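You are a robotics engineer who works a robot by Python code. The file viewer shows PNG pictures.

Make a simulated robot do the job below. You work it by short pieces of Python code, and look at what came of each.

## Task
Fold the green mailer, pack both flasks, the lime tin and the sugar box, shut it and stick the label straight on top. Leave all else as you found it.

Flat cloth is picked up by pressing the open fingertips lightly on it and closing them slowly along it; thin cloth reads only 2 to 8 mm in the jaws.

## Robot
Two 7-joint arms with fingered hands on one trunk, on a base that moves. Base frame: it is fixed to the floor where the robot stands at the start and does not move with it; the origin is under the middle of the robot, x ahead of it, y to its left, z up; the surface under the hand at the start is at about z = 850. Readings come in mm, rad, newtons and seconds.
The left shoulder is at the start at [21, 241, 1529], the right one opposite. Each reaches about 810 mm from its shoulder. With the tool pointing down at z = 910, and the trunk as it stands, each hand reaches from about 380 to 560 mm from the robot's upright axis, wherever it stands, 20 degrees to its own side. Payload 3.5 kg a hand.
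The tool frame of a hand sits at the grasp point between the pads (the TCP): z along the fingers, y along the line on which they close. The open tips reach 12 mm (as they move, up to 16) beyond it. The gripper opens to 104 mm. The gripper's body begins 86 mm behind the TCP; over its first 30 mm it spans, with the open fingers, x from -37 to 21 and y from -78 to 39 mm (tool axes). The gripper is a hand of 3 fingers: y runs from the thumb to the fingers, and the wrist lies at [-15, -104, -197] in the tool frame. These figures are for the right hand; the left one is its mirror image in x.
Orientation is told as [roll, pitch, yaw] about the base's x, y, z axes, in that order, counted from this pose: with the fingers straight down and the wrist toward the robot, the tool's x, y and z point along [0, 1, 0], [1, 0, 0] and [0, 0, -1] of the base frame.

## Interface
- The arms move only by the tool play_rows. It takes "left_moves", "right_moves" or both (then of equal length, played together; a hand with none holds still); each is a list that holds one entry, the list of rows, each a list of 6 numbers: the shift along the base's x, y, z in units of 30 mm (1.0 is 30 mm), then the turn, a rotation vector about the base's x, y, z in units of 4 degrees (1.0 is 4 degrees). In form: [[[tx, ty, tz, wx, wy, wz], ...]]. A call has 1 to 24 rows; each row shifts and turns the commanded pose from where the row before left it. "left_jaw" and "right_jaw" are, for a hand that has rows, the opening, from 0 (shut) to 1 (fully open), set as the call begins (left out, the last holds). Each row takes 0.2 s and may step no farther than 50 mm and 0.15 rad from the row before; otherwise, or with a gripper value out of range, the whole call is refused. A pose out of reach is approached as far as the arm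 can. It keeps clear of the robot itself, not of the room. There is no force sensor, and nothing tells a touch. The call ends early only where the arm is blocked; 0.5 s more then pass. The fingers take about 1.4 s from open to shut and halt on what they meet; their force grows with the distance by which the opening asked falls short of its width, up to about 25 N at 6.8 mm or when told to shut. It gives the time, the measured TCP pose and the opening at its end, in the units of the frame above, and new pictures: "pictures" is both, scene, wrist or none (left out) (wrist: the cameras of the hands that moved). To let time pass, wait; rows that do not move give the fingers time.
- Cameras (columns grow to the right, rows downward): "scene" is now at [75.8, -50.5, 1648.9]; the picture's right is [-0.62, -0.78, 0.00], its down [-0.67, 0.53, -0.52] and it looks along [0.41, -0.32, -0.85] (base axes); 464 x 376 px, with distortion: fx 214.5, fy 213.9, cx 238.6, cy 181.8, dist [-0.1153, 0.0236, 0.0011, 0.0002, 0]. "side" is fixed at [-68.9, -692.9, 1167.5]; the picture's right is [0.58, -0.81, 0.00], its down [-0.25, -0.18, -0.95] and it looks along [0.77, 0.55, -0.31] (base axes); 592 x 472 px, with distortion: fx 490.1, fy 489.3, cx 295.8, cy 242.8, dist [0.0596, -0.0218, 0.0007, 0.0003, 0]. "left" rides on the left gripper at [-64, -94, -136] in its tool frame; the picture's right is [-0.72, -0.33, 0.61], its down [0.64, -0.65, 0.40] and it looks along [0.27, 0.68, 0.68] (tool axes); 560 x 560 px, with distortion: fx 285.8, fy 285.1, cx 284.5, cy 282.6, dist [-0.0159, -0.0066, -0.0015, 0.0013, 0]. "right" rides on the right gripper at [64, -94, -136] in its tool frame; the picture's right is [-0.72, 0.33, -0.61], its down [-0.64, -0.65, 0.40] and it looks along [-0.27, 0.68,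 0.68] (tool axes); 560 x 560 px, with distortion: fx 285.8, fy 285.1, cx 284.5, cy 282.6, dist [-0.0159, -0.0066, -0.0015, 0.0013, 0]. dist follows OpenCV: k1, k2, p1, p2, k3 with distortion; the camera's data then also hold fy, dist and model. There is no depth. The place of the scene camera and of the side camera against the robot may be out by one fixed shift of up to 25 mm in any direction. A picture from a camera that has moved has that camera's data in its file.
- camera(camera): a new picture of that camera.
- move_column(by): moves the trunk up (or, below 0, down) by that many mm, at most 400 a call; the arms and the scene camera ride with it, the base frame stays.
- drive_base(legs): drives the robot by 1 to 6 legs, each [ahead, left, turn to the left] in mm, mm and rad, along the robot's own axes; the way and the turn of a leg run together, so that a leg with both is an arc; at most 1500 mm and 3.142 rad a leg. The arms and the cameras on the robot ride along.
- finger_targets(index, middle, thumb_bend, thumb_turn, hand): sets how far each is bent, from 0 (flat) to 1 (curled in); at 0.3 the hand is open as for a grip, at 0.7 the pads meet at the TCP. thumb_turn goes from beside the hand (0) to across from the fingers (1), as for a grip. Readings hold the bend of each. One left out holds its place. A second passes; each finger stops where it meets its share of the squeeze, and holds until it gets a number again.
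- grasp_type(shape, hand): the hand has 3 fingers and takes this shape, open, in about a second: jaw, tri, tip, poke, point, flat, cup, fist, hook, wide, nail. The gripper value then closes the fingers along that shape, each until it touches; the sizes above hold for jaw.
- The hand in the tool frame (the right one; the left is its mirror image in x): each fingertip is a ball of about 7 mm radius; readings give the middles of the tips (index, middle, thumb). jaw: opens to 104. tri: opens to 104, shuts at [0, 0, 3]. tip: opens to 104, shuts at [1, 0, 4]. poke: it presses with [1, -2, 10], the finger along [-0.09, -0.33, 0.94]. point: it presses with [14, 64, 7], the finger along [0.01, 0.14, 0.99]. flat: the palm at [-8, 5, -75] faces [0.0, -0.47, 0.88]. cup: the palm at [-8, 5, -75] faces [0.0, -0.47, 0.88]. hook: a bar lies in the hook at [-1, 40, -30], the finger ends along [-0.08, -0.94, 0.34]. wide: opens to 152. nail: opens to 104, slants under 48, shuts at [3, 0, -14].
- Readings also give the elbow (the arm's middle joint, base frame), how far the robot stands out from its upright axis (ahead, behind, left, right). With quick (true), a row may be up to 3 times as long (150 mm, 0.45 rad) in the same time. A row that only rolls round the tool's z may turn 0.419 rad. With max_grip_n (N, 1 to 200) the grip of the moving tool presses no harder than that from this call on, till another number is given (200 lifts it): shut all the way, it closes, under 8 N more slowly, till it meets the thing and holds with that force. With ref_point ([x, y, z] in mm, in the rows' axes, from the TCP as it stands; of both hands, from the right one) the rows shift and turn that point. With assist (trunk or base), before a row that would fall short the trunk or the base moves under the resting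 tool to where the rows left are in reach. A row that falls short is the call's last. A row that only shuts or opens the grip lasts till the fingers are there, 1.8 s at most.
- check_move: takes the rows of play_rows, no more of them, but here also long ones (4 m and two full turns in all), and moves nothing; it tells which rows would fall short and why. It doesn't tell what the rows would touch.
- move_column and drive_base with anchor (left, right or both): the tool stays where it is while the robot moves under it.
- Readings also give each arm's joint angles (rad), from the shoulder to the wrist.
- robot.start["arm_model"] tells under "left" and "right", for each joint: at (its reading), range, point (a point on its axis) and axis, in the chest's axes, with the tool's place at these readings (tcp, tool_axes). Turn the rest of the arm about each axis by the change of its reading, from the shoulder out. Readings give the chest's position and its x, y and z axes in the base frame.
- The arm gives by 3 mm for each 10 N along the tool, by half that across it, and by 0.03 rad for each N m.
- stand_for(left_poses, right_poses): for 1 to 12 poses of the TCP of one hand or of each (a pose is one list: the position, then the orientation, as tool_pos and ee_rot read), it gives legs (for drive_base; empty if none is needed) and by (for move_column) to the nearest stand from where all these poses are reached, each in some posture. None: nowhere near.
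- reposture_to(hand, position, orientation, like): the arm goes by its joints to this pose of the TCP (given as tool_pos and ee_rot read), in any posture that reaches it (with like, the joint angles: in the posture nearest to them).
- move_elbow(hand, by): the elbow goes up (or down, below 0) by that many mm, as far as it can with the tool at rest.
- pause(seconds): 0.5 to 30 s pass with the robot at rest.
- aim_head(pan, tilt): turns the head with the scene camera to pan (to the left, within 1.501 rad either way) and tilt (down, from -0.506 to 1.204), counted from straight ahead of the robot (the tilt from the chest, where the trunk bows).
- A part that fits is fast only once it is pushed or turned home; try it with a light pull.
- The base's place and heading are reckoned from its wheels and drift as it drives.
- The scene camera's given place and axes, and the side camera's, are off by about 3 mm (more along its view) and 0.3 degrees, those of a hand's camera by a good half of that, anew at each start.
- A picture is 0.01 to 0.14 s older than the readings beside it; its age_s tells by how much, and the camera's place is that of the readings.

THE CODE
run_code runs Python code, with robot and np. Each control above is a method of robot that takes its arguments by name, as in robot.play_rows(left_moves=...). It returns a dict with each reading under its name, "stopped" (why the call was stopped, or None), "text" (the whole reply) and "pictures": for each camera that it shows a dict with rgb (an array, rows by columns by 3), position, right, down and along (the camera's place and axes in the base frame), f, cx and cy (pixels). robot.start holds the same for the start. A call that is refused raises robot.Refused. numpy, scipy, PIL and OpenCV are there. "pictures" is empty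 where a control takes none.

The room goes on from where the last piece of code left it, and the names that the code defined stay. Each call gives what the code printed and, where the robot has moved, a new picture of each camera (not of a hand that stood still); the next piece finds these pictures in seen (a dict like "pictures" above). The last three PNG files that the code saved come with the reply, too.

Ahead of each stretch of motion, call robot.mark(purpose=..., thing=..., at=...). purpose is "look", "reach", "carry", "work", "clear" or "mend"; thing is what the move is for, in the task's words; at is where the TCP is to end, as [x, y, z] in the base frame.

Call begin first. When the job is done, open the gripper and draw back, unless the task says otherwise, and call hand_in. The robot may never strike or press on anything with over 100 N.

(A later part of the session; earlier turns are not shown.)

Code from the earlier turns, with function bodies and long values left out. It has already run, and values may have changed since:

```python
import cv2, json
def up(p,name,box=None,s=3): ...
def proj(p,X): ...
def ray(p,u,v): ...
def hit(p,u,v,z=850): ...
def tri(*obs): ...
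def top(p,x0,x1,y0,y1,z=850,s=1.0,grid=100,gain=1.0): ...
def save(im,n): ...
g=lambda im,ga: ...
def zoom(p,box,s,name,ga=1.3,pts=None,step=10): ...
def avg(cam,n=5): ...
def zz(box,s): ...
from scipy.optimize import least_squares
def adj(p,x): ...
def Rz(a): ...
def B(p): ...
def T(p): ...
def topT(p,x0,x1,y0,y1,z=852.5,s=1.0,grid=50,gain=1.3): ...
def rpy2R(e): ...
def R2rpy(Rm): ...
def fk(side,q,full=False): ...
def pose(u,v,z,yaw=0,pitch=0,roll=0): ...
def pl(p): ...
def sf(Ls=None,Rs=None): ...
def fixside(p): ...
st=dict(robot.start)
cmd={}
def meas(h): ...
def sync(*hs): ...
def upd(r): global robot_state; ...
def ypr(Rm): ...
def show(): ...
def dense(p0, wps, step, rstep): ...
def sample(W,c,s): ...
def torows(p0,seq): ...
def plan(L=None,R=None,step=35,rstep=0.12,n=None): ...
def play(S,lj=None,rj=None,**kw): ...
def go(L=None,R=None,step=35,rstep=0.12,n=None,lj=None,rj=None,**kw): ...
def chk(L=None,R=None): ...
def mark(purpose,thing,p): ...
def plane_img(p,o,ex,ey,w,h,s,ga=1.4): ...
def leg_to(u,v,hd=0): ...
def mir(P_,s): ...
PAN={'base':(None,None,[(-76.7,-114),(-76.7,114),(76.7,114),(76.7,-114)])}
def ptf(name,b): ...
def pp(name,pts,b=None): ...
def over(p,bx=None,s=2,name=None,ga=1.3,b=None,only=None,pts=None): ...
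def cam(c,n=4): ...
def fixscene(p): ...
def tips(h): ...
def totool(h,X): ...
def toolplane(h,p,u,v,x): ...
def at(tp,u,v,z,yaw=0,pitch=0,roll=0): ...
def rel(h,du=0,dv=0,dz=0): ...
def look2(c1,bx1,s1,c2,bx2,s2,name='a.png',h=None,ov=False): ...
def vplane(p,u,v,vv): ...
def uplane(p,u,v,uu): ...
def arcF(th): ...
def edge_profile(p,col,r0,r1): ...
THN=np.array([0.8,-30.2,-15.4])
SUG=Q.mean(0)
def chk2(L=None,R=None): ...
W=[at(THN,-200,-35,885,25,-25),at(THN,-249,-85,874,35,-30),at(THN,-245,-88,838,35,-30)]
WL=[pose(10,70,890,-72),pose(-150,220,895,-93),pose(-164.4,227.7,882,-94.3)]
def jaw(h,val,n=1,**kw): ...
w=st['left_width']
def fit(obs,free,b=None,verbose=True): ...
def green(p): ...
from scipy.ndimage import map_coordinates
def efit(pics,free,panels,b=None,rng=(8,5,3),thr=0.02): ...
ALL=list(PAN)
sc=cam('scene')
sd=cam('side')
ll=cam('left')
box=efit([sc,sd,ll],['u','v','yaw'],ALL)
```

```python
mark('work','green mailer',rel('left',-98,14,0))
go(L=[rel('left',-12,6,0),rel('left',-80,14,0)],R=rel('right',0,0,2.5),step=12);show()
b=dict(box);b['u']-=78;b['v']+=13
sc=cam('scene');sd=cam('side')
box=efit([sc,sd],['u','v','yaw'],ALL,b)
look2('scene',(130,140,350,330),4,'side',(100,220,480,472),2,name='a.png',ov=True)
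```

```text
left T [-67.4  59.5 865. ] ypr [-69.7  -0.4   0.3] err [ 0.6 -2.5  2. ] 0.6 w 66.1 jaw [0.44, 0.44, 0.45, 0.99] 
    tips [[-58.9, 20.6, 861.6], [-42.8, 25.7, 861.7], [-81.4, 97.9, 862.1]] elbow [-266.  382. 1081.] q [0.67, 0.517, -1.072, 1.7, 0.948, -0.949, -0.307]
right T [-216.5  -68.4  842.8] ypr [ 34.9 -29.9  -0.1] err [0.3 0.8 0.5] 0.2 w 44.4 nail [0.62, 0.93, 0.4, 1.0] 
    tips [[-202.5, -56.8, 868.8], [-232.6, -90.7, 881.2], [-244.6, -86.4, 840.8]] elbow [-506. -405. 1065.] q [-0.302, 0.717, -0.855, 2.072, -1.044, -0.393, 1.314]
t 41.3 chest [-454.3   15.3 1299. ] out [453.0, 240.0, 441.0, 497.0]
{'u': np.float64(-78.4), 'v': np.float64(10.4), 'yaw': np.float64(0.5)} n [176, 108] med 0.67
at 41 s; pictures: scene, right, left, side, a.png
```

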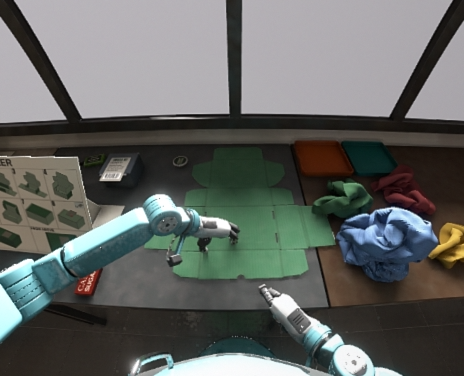

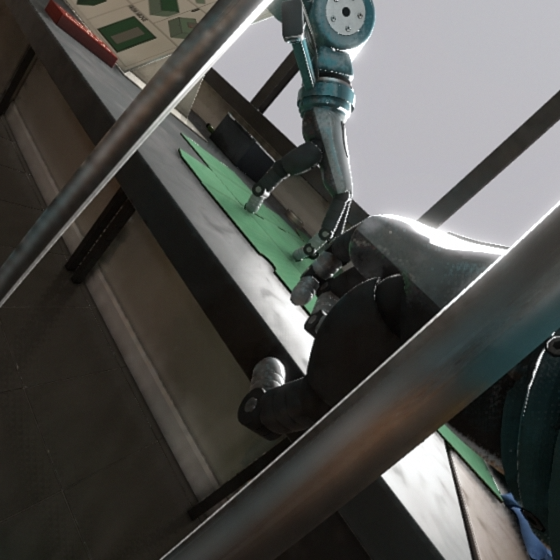

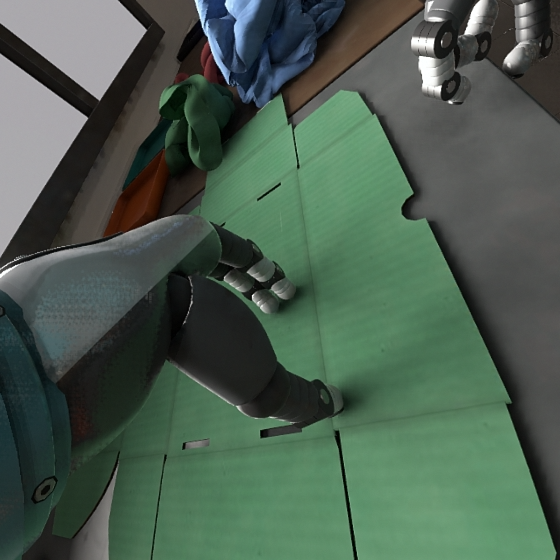

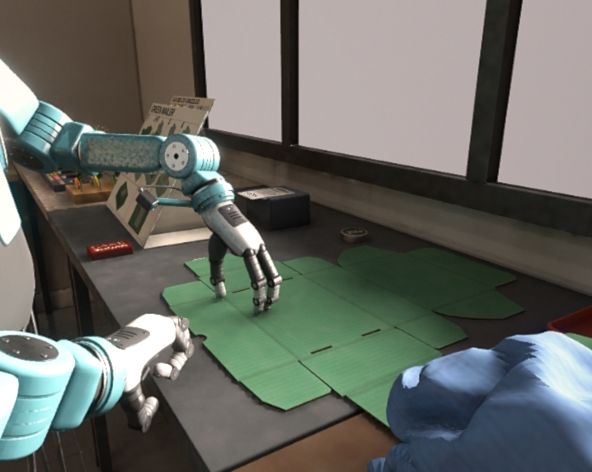

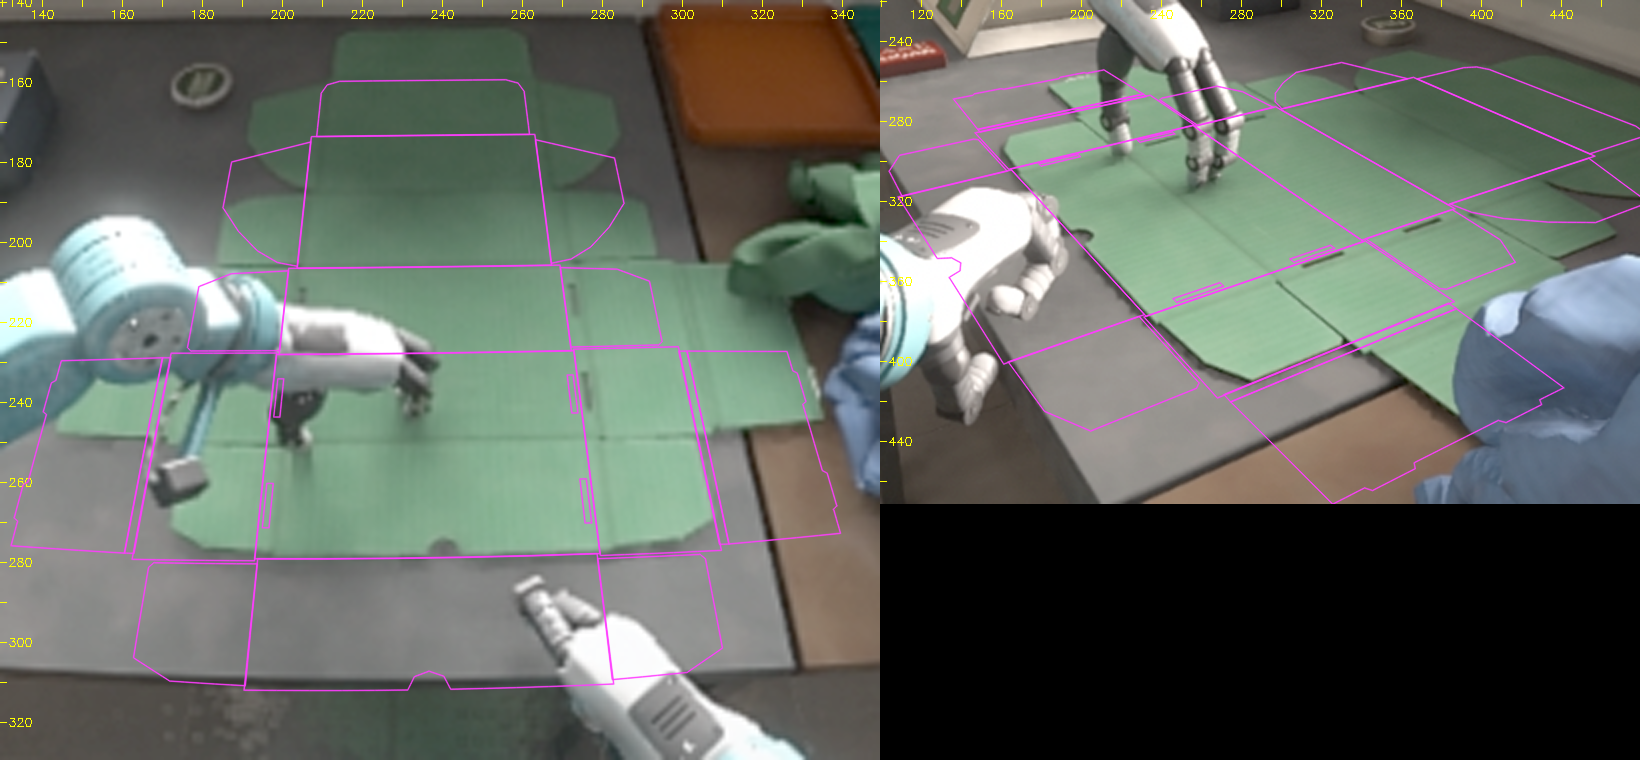

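```python
box.update(u=1.5,v=-1.2,yaw=0.7)
mark('mend','green mailer base',pose(25,42,861.5,-70))
go(L=[rel('left',5,0,16),pose(15,44,882,-70),pose(25,42,874,-70)],lj=1.0,step=18)
go(L=pose(25,42,862,-70),step=6);show()
mark('work','green mailer',rel('left',-98,14,0))
go(L=[rel('left',-10,5,0),rel('left',-40,10,0)],step=10);show()
sc=cam('scene');sd=cam('side')
look2('scene',(130,140,350,330),4,'side',(100,220,480,472),2,name='a.png',ov=True)
```

```text
left T [ 25.8  41.7 862.9] ypr [-69.9  -0.7   0.1] err [ 0.8 -0.3  0.9] 0.7 w 95.6 jaw [0.31, 0.31, 0.35, 0.97] 
    tips [[40.5, -15.6, 860.9], [56.0, -9.2, 859.3], [6.0, 96.7, 860.9]] elbow [-210.  319. 1098.] q [0.843, 0.295, -1.037, 1.222, 1.143, -0.934, -0.6]
right T [-216.7  -68.3  842.8] ypr [ 34.9 -29.9  -0.1] err [0.1 0.9 0.5] 0.2 w 44.4 nail [0.62, 0.93, 0.4, 1.0] 
    tips [[-202.6, -56.8, 868.8], [-232.7, -90.7, 881.2], [-244.7, -86.3, 840.8]] elbow [-506. -405. 1065.] q [-0.302, 0.717, -0.855, 2.072, -1.044, -0.393, 1.316]
t 44.0 chest [-454.8   15.5 1299.1] out [547.0, 240.0, 382.0, 496.0]
left T [-13.2  50.4 863.6] ypr [-69.7  -0.5   0.2] err [ 1.8 -1.6  1.6] 0.6 w 95.6 jaw [0.31, 0.29, 0.35, 0.97] 
    tips [[1.7, -6.8, 861.4], [17.3, -2.1, 860.5], [-33.7, 106.9, 861.4]] elbow [-234.  353. 1085.] q [0.775, 0.408, -1.066, 1.45, 1.068, -0.93, -0.456]
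right T [-216.4  -68.5  842.8] ypr [ 34.9 -29.9   0. ] err [0.4 0.7 0.5] 0.2 w 44.4 nail [0.62, 0.93, 0.4, 1.0] 
    tips [[-202.3, -57.0, 868.8], [-232.4, -91.0, 881.2], [-244.4, -86.6, 840.8]] elbow [-506. -405. 1063.] q [-0.302, 0.717, -0.855, 2.072, -1.044, -0.393, 1.314]
t 45.5 chest [-454.2   15.3 1298.9] out [509.0, 240.0, 413.0, 497.0]
at 46 s; pictures: scene, left, side, a.png
```

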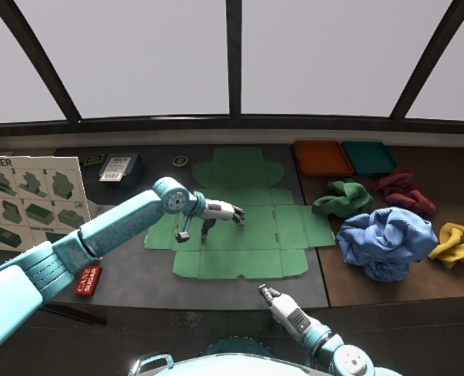

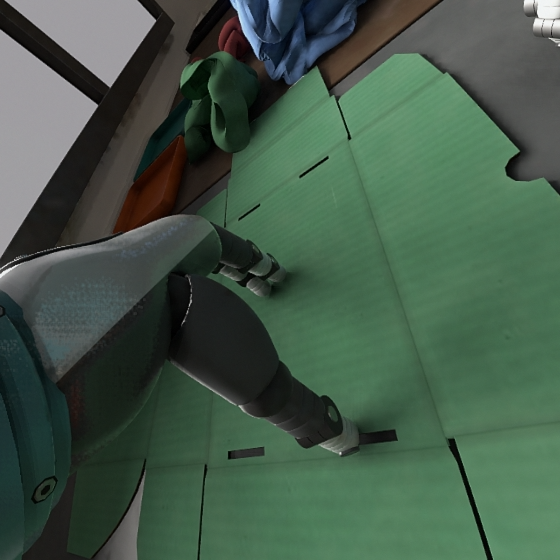

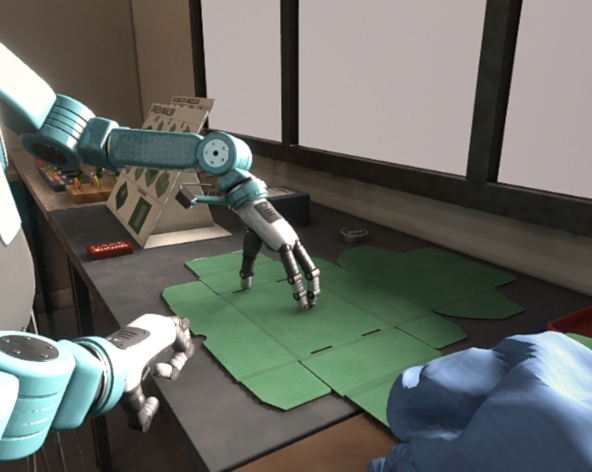

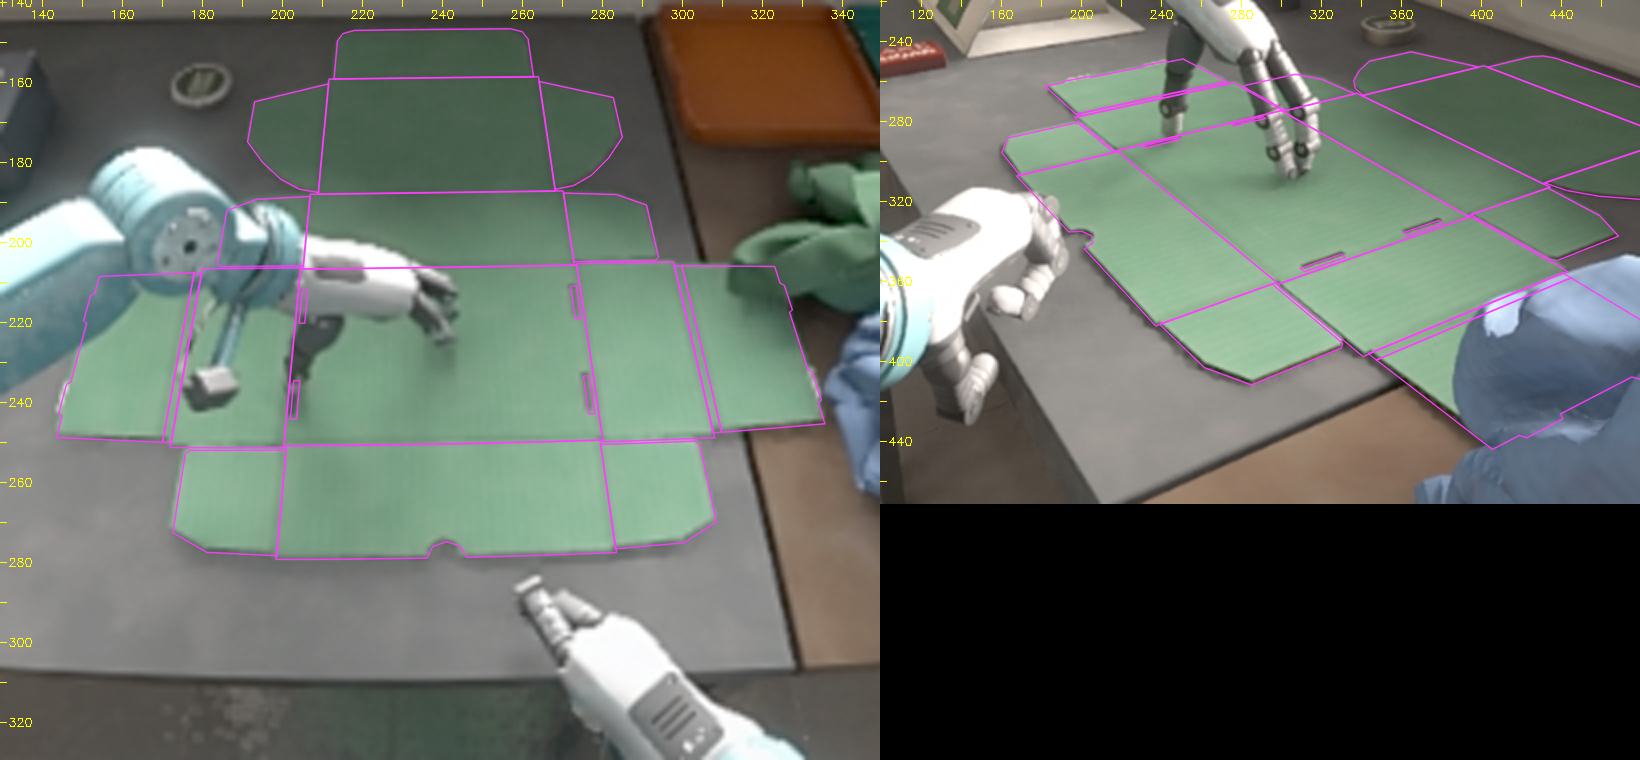

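```python
go(L=[rel('left',0,0,-3.2),rel('left',-8,0,-3.2),rel('left',-28,2,-3.2)],step=6);show()
sc=cam('scene');sd=cam('side')
look2('scene',(130,140,350,330),4,'side',(100,220,480,472),2,name='a.png',ov=True)
```

```text
left T [-39.4  50.5 862.7] ypr [-69.4  -1.1   0.3] err [ 3.6 -3.5  3.9] 1.3 w 95.5 jaw [0.31, 0.3, 0.35, 0.97] 
    tips [[-24.1, -6.6, 861.1], [-8.5, -1.8, 860.3], [-60.3, 105.2, 860.6]] elbow [-250.  366. 1078.] q [0.717, 0.459, -1.073, 1.58, 0.998, -0.925, -0.37]
right T [-216.4  -68.5  842.8] ypr [ 34.9 -29.9   0. ] err [0.4 0.7 0.5] 0.2 w 44.4 nail [0.62, 0.93, 0.4, 1.0] 
    tips [[-202.3, -57.0, 868.8], [-232.4, -90.9, 881.2], [-244.4, -86.5, 840.8]] elbow [-506. -405. 1063.] q [-0.302, 0.717, -0.855, 2.072, -1.044, -0.393, 1.314]
t 49.8 chest [-454.2   15.2 1298.9] out [482.0, 240.0, 426.0, 497.0]
at 50 s; pictures: scene, left, side, a.png
```

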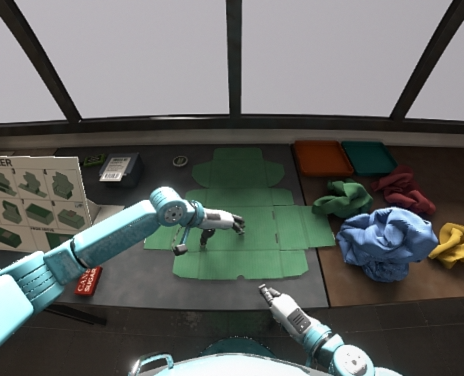

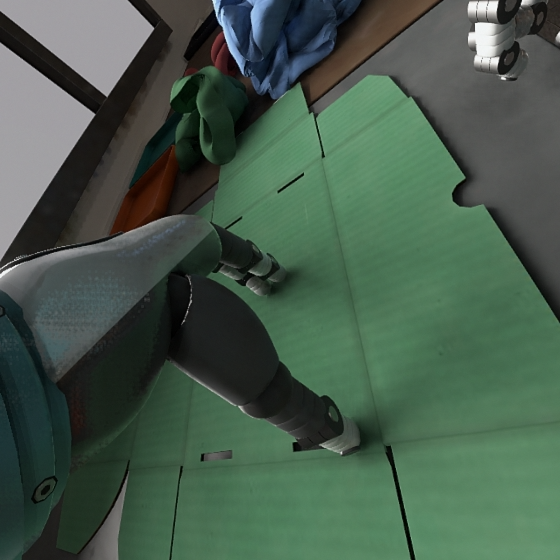

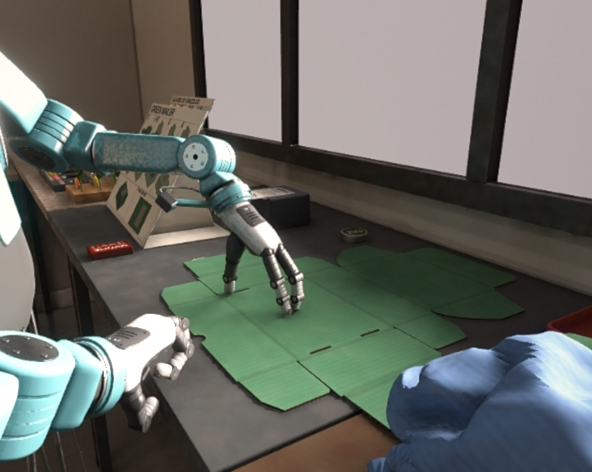

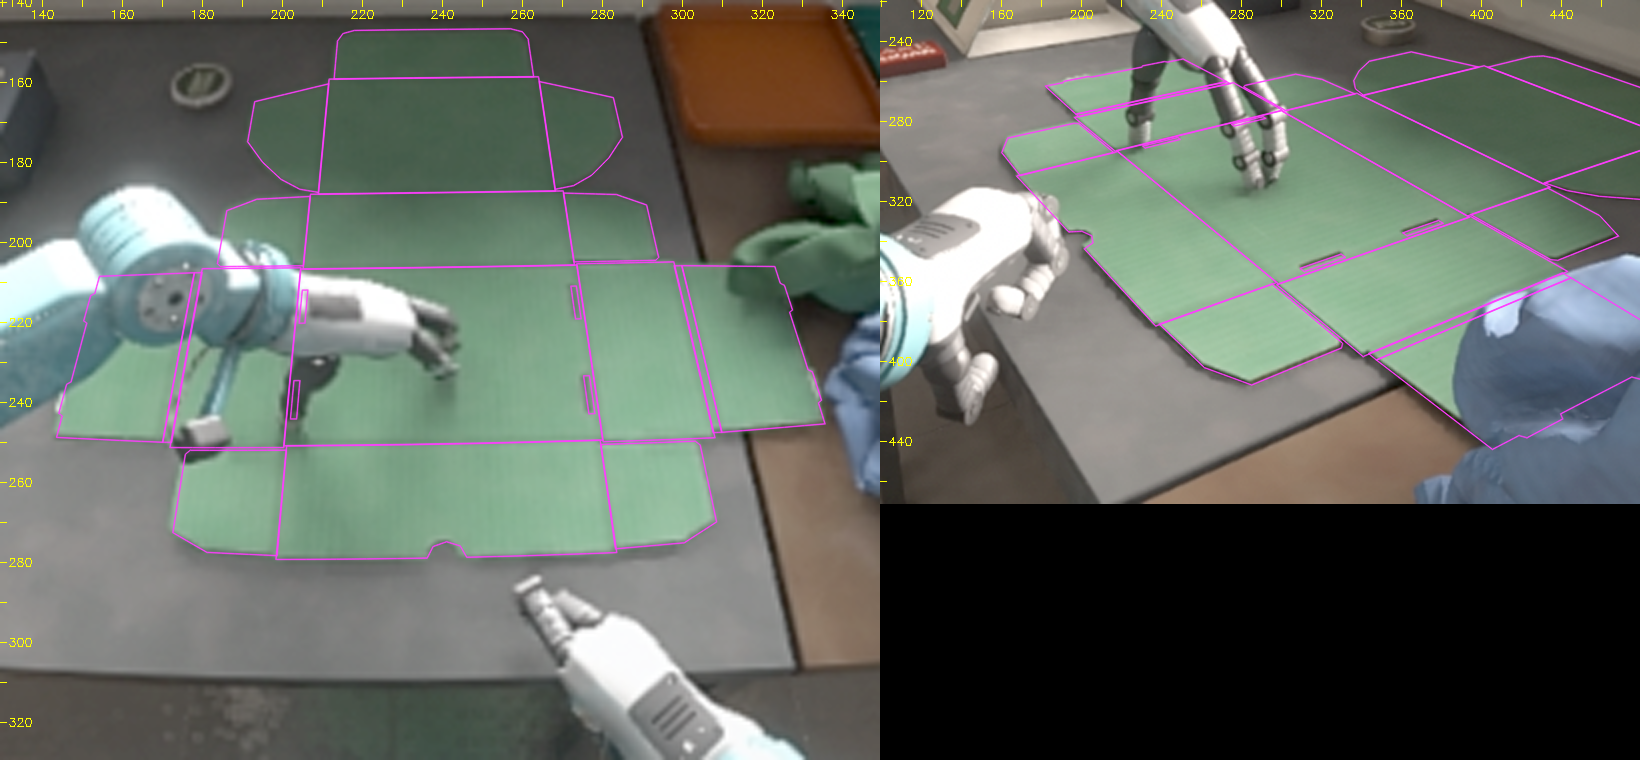

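```python
IDO=np.array([0.2,57.6,1.4]);LFO=np.array([2.6,58.3,3.6])
sc=cam('scene');sd=cam('side');box=efit([sc,sd],['u','v','yaw'],ALL)
Lg=at(LFO,88,232,872,-5,4);Rg=at(IDO,171,-153,872,5,4)
W1=[at(THN,-249,-85,874,35,-30),at(THN,-200,-45,895,25,-22)]
WL1=[rel('left',3,-3,22),at(LFO,10,60,895,-55,0)]
print(chk2(L=WL1+[Lg],R=W1+[Rg]))
mark('mend','green mailer',Rg)
go(L=WL1,R=W1,step=30)
go(L=[at(LFO,80,215,890,-10,4),Lg],R=[at(IDO,160,-145,895,6,2),Rg],step=38,rj=1.0);show()
print(st['right_fingertips'])
look2('right',(170,170,400,400),4,'left',(170,170,400,400),4,name='a.png',ov=True)
```

```text
{'u': np.float64(0.3), 'v': np.float64(-0.6), 'yaw': np.float64(0.8)} n [296, 261] med 0.5
every row is in reach
left T [ 27.3 234.6 878.9] ypr [-5.   4.2 -0.3] err [-2.8  0.2 -0.8] 0.4 w 95.1 jaw [0.31, 0.3, 0.35, 0.97] 
    tips [[85.0, 223.7, 871.9], [86.6, 240.1, 870.8], [-31.6, 238.8, 882.1]] elbow [-289.  420. 1083.] q [0.56, 0.628, -0.75, 1.688, 0.454, -1.173, 0.642]
right T [ 114.3 -157.9  876.3] ypr [5.2 4.  0.1] err [ 0.4  0.3 -1.1] 0.2 w 99.0 nail [0.31, 0.93, 0.3, 0.97] 
    tips [[172.1, -153.4, 870.6], [114.9, -167.1, 922.6], [54.9, -163.1, 877.7]] elbow [-225. -306. 1096.] q [0.801, 0.337, -0.791, 1.201, 0.445, -1.079, 0.499]
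t 56.6 chest [-454.1   15.3 1298.7] out [659.0, 240.0, 480.0, 398.0]
[[-0.8, 58.3, 1.7], [-9.2, -3.4, -46.2], [0.2, -59.6, 2.7]]
at 57 s; pictures: scene, right, left, side, a.png
```

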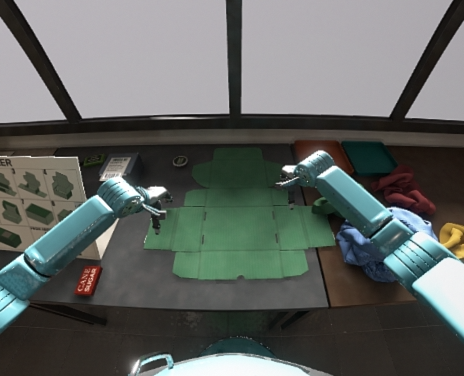

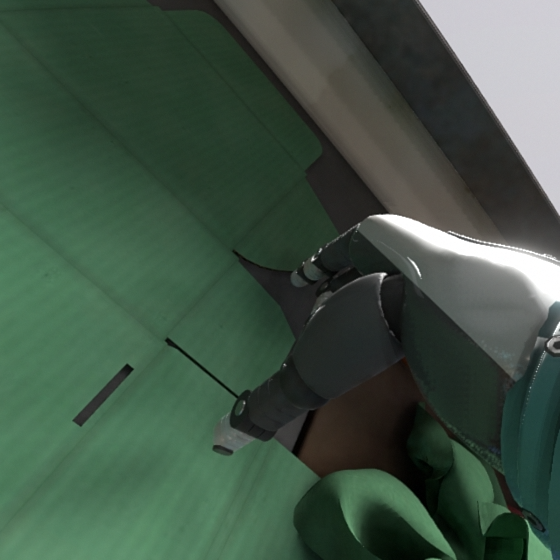

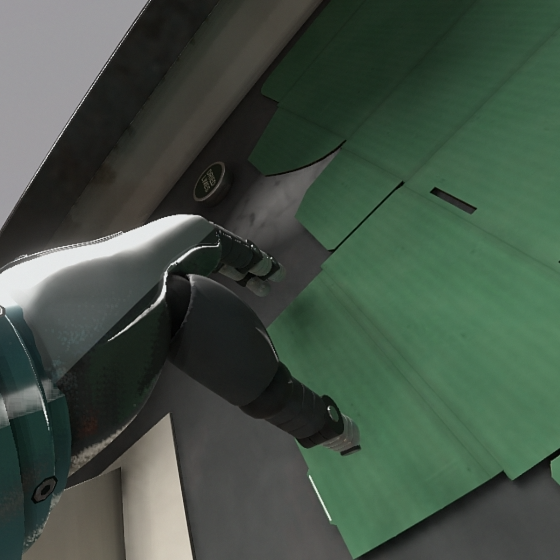

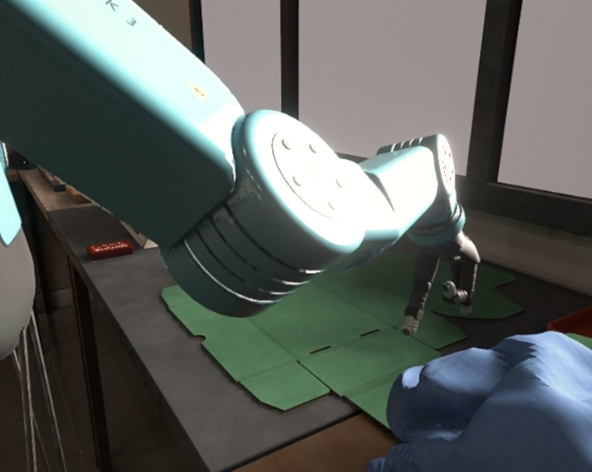

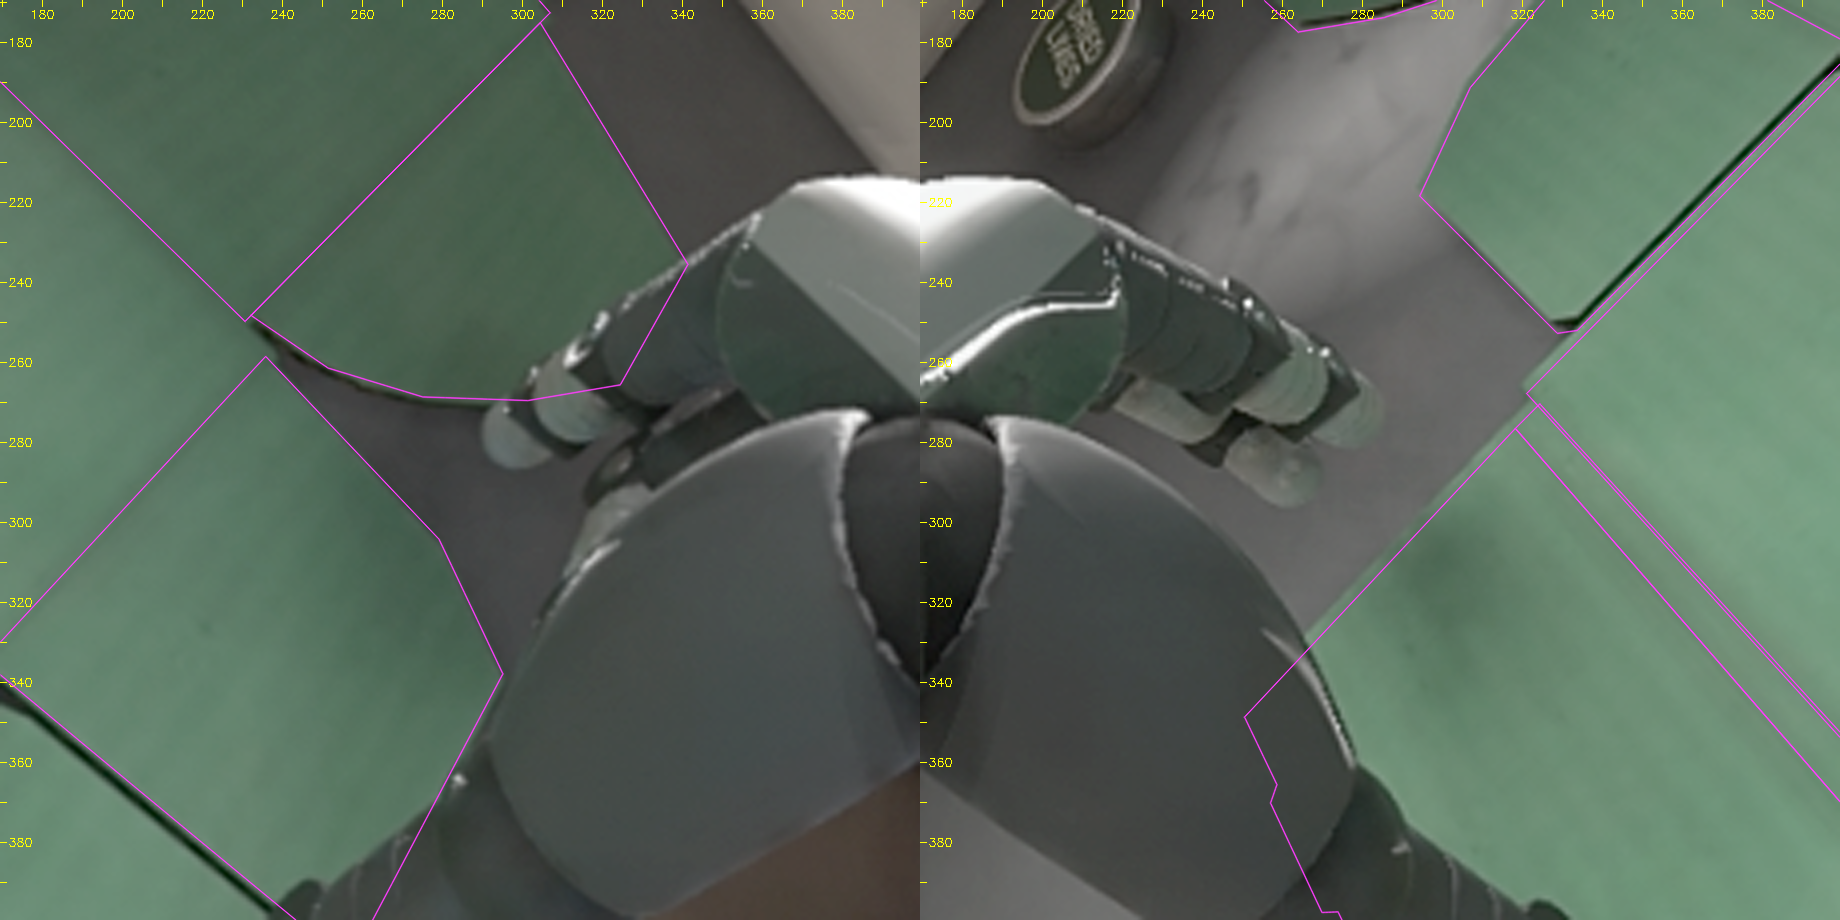

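```python
Le=at(LFO,-17,243,858.3,-5,4);Re=at(IDO,61.3,-142,858.3,5,4)
mark('work','green mailer',Re)
go(L=[at(LFO,88,232,858.3,-5,4),at(LFO,77.5,232,858.3,-5,4),at(LFO,30,238,858.3,-5,4)],R=[at(IDO,171,-153,858.3,5,4),at(IDO,160.7,-153,858.3,5,4),at(IDO,111,-147,858.3,5,4)],step=9);show()
b=dict(box);b['u']-=48;b['v']+=5
sc=cam('scene');sd=cam('side');box=efit([sc,sd],['u','v','yaw'],ALL,b)
look2('scene',(130,140,350,330),4,'side',(100,220,480,472),2,name='a.png',ov=True)
```

```text
left T [-27.9 240.  865.3] ypr [-5.1  3.5 -0.2] err [ 0.1 -0.4 -0.7] 0.6 w 94.4 jaw [0.32, 0.3, 0.35, 0.97] 
    tips [[29.2, 229.2, 858.9], [31.5, 245.4, 858.0], [-86.8, 244.4, 867.7]] elbow [-335.  442. 1080.] q [0.401, 0.731, -0.754, 1.876, 0.372, -1.152, 0.752]
right T [  53.6 -151.7  864.8] ypr [5.1 3.8 0. ] err [-0.3  0.5  1.1] 0.2 w 103.9 nail [0.3, 0.93, 0.3, 0.97] 
    tips [[112.0, -147.1, 859.4], [54.1, -160.8, 911.1], [-5.8, -156.8, 866.1]] elbow [-266. -335. 1073.] q [0.644, 0.44, -0.815, 1.499, 0.365, -1.154, 0.646]
t 59.2 chest [-454.4   15.2 1299.5] out [599.0, 240.0, 505.0, 428.0]
{'u': np.float64(-39.8), 'v': np.float64(5.4), 'yaw': np.float64(1.0)} n [238, 125] med 0.49
at 60 s; pictures: scene, right, left, side, a.png
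```

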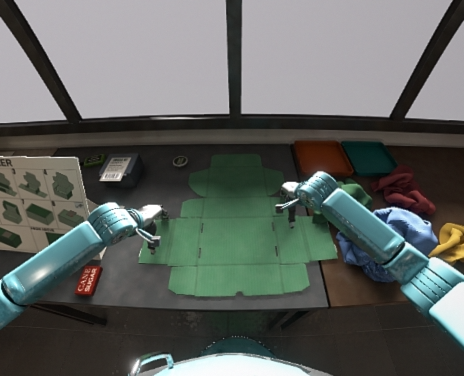

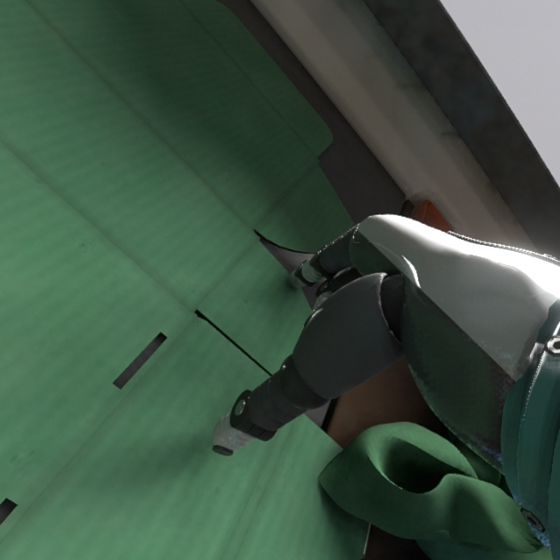

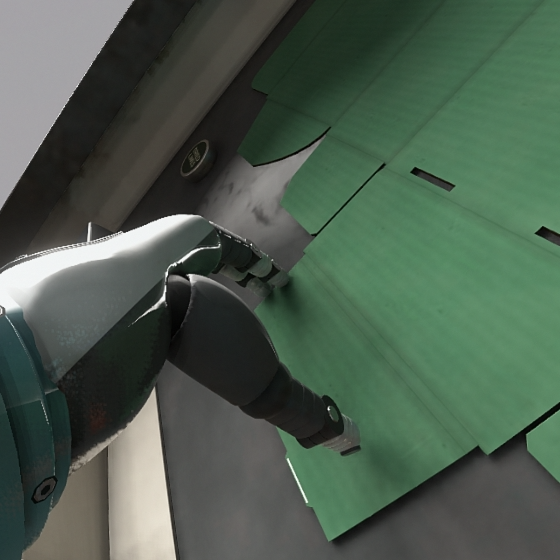

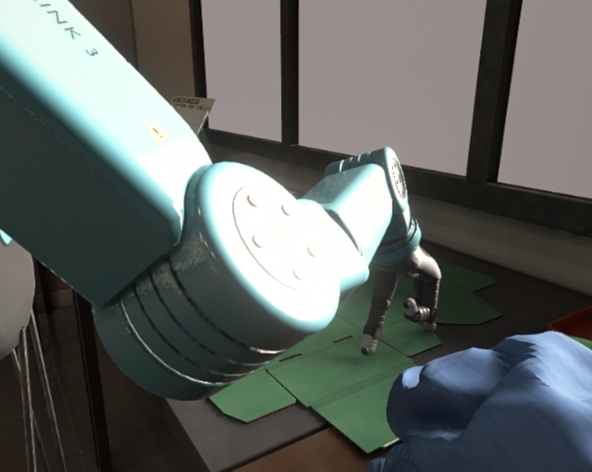

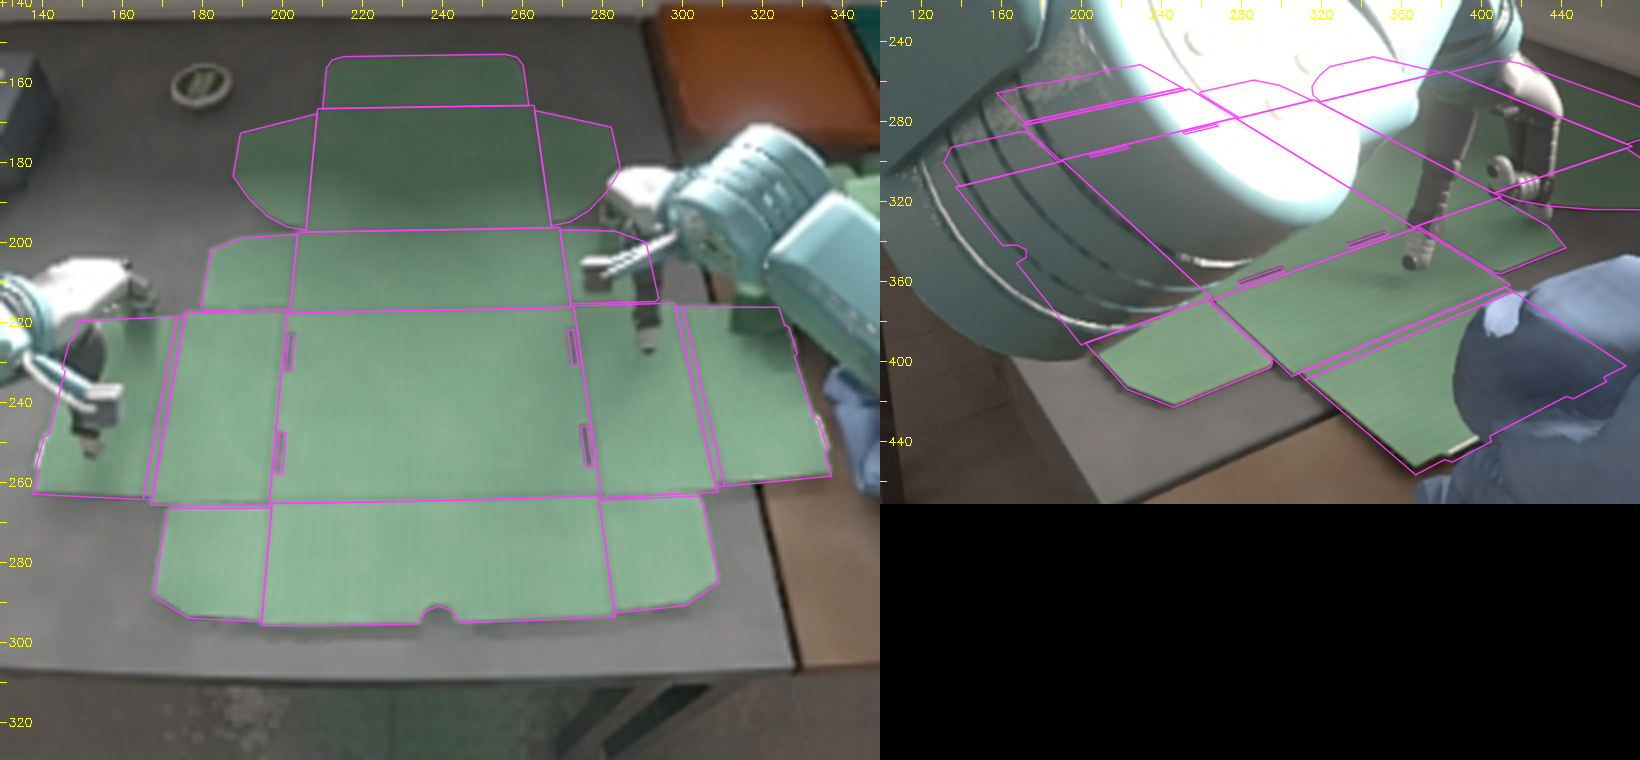

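```python
go(L=rel('left',-54,6,0),R=rel('right',-60,6,0),step=9);show()
b=dict(box);b['u']-=57;b['v']+=5;b['yaw']=0
sc=cam('scene');sd=cam('side');box=efit([sc,sd],['u','v','yaw'],ALL,b)
look2('scene',(130,140,350,330),4,'side',(100,220,480,472),2,name='a.png',ov=True)
```

```text
left T [-83.2 245.3 866.8] ypr [-5.   3.7 -0.1] err [-1.2 -1.1  0.8] 0.3 w 94.4 jaw [0.36, 0.3, 0.35, 0.97] 
    tips [[-33.6, 235.6, 859.0], [-22.9, 250.9, 859.2], [-142.1, 249.5, 869.4]] elbow [-368.  467. 1088.] q [0.25, 0.833, -0.73, 2.065, 0.305, -1.166, 0.846]
right T [  -6.6 -144.4  864.7] ypr [5.  3.7 0.1] err [-0.5  1.8  1. ] 0.3 w 103.9 nail [0.3, 0.93, 0.3, 0.97] 
    tips [[51.8, -139.9, 859.4], [-6.2, -153.7, 911.0], [-66.0, -149.4, 865.9]] elbow [-302. -356. 1059.] q [0.501, 0.515, -0.817, 1.761, 0.281, -1.248, 0.752]
t 64.2 chest [-454.5   15.2 1299.5] out [539.0, 240.0, 527.0, 446.0]
{'u': np.float64(-95.5), 'v': np.float64(10.3), 'yaw': np.float64(1.5)} n [247, 109] med 0.54
at 65 s; pictures: scene, right, left, side, a.png
```

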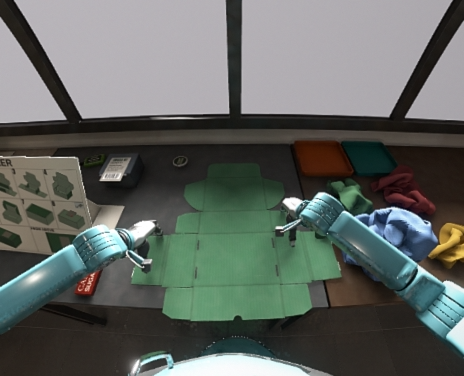

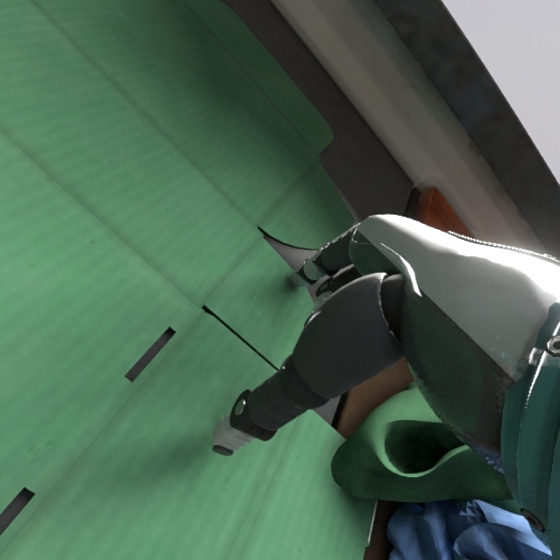

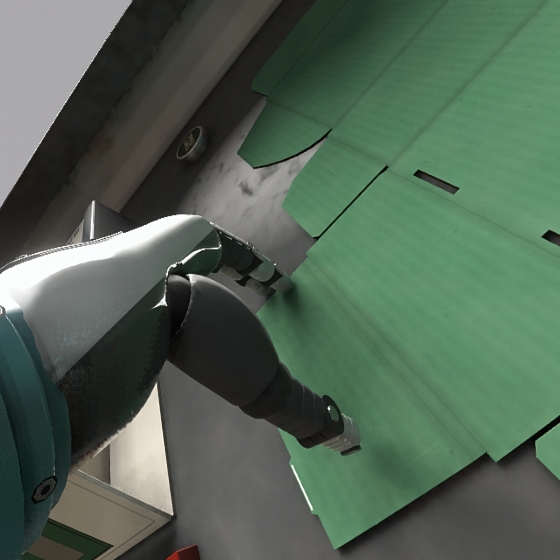

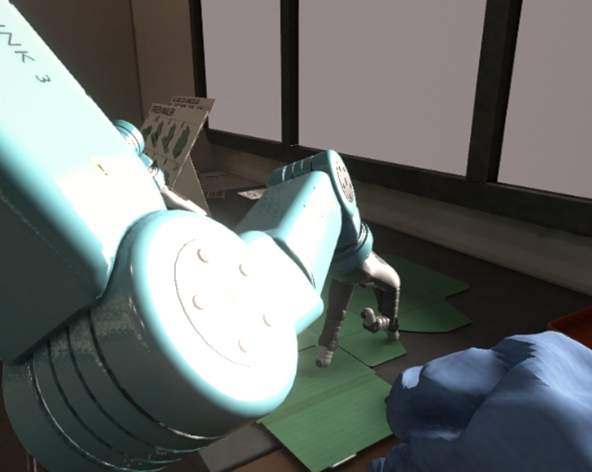

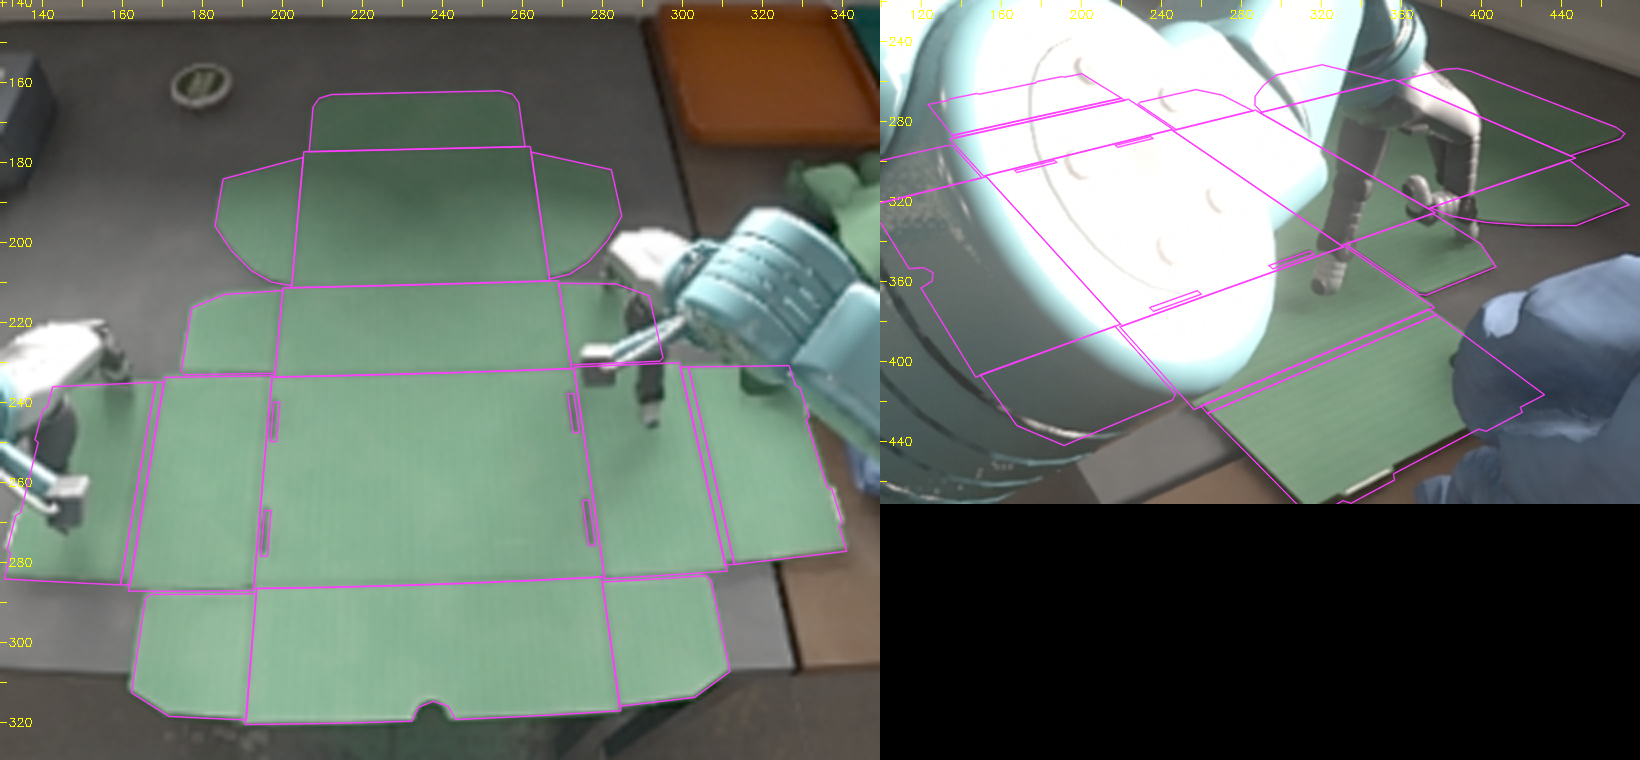

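```python
def bp(u,v,z=None):
    q=Rz(np.radians(box['yaw']))@np.array([u,v,0.])+[box['u'],box['v'],0];return (q[0],q[1]) if z is None else (q[0],q[1],z)
WL=[rel('left',4,0,22),pose(*bp(22,55),888,-62),pose(*bp(25,42),874,-70)]
WR=[rel('right',6,0,25),at(THN,-180,-130,905,25,-15),at(THN,-267,-108,880,35,-30)]
WR2=[at(THN,-267,-108,838.5,35,-30),at(THN,-243.5,-90,838.5,35,-30)]
print(chk2(L=WL,R=WR+WR2))
mark('reach','green mailer front wall',WR2[-1])
go(L=WL[0],R=WR[0],step=14)
go(L=WL[1:],R=WR[1:],step=36,rj=0.42);show()
go(L=[pose(*bp(25,42),861.5,-70)],R=WR2,step=12);show()
look2('right',(150,200,400,450),3.5,'side',(80,280,330,472),3.5,name='a.png',ov=True)
```

```text
every row is in reach
left T [-72.6  56.  872.7] ypr [-70.1  -0.1   0.1] err [-0.9  3.  -1.3] 0.2 w 96.4 jaw [0.33, 0.3, 0.35, 0.97] 
    tips [[-59.6, 2.7, 868.9], [-42.0, 3.3, 869.1], [-93.5, 111.3, 871.4]] elbow [-257.  388. 1086.] q [0.71, 0.529, -1.122, 1.731, 0.948, -0.949, -0.251]
right T [-239.   -87.4  882.3] ypr [ 35.1 -30.    0.2] err [-0.2  1.9  0.5] 0.2 w 43.8 nail [0.62, 0.93, 0.4, 1.0] 
    tips [[-224.6, -76.6, 909.1], [-254.9, -110.0, 920.6], [-266.2, -105.8, 880.1]] elbow [-533. -427. 1095.] q [-0.469, 0.803, -0.737, 2.253, -0.972, -0.393, 1.216]
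t 70.7 chest [-454.3   15.2 1299. ] out [449.0, 240.0, 442.0, 519.0]
left T [-71.9  54.8 864.2] ypr [-70.   -0.8   0.2] err [-0.2  1.8  2.7] 0.8 w 96.1 jaw [0.33, 0.3, 0.35, 0.97] 
    tips [[-58.7, 1.5, 861.1], [-41.4, 2.7, 861.4], [-92.9, 110.0, 862.2]] elbow [-259.  383. 1084.] q [0.693, 0.522, -1.124, 1.707, 0.944, -0.913, -0.271]
right T [-215.7  -70.   839.7] ypr [ 34.9 -29.9   0.2] err [-0.4  1.2 -0.6] 0.2 w 43.8 nail [0.62, 0.93, 0.4, 1.0] 
    tips [[-201.3, -59.2, 866.4], [-231.6, -92.5, 878.0], [-243.0, -88.4, 837.6]] elbow [-522. -395. 1063.] q [-0.365, 0.674, -0.757, 2.061, -0.986, -0.314, 1.223]
t 72.2 chest [-454.6   15.5 1299.1] out [450.0, 240.0, 442.0, 488.0]
at 73 s; pictures: scene, right, left, side, a.png
```

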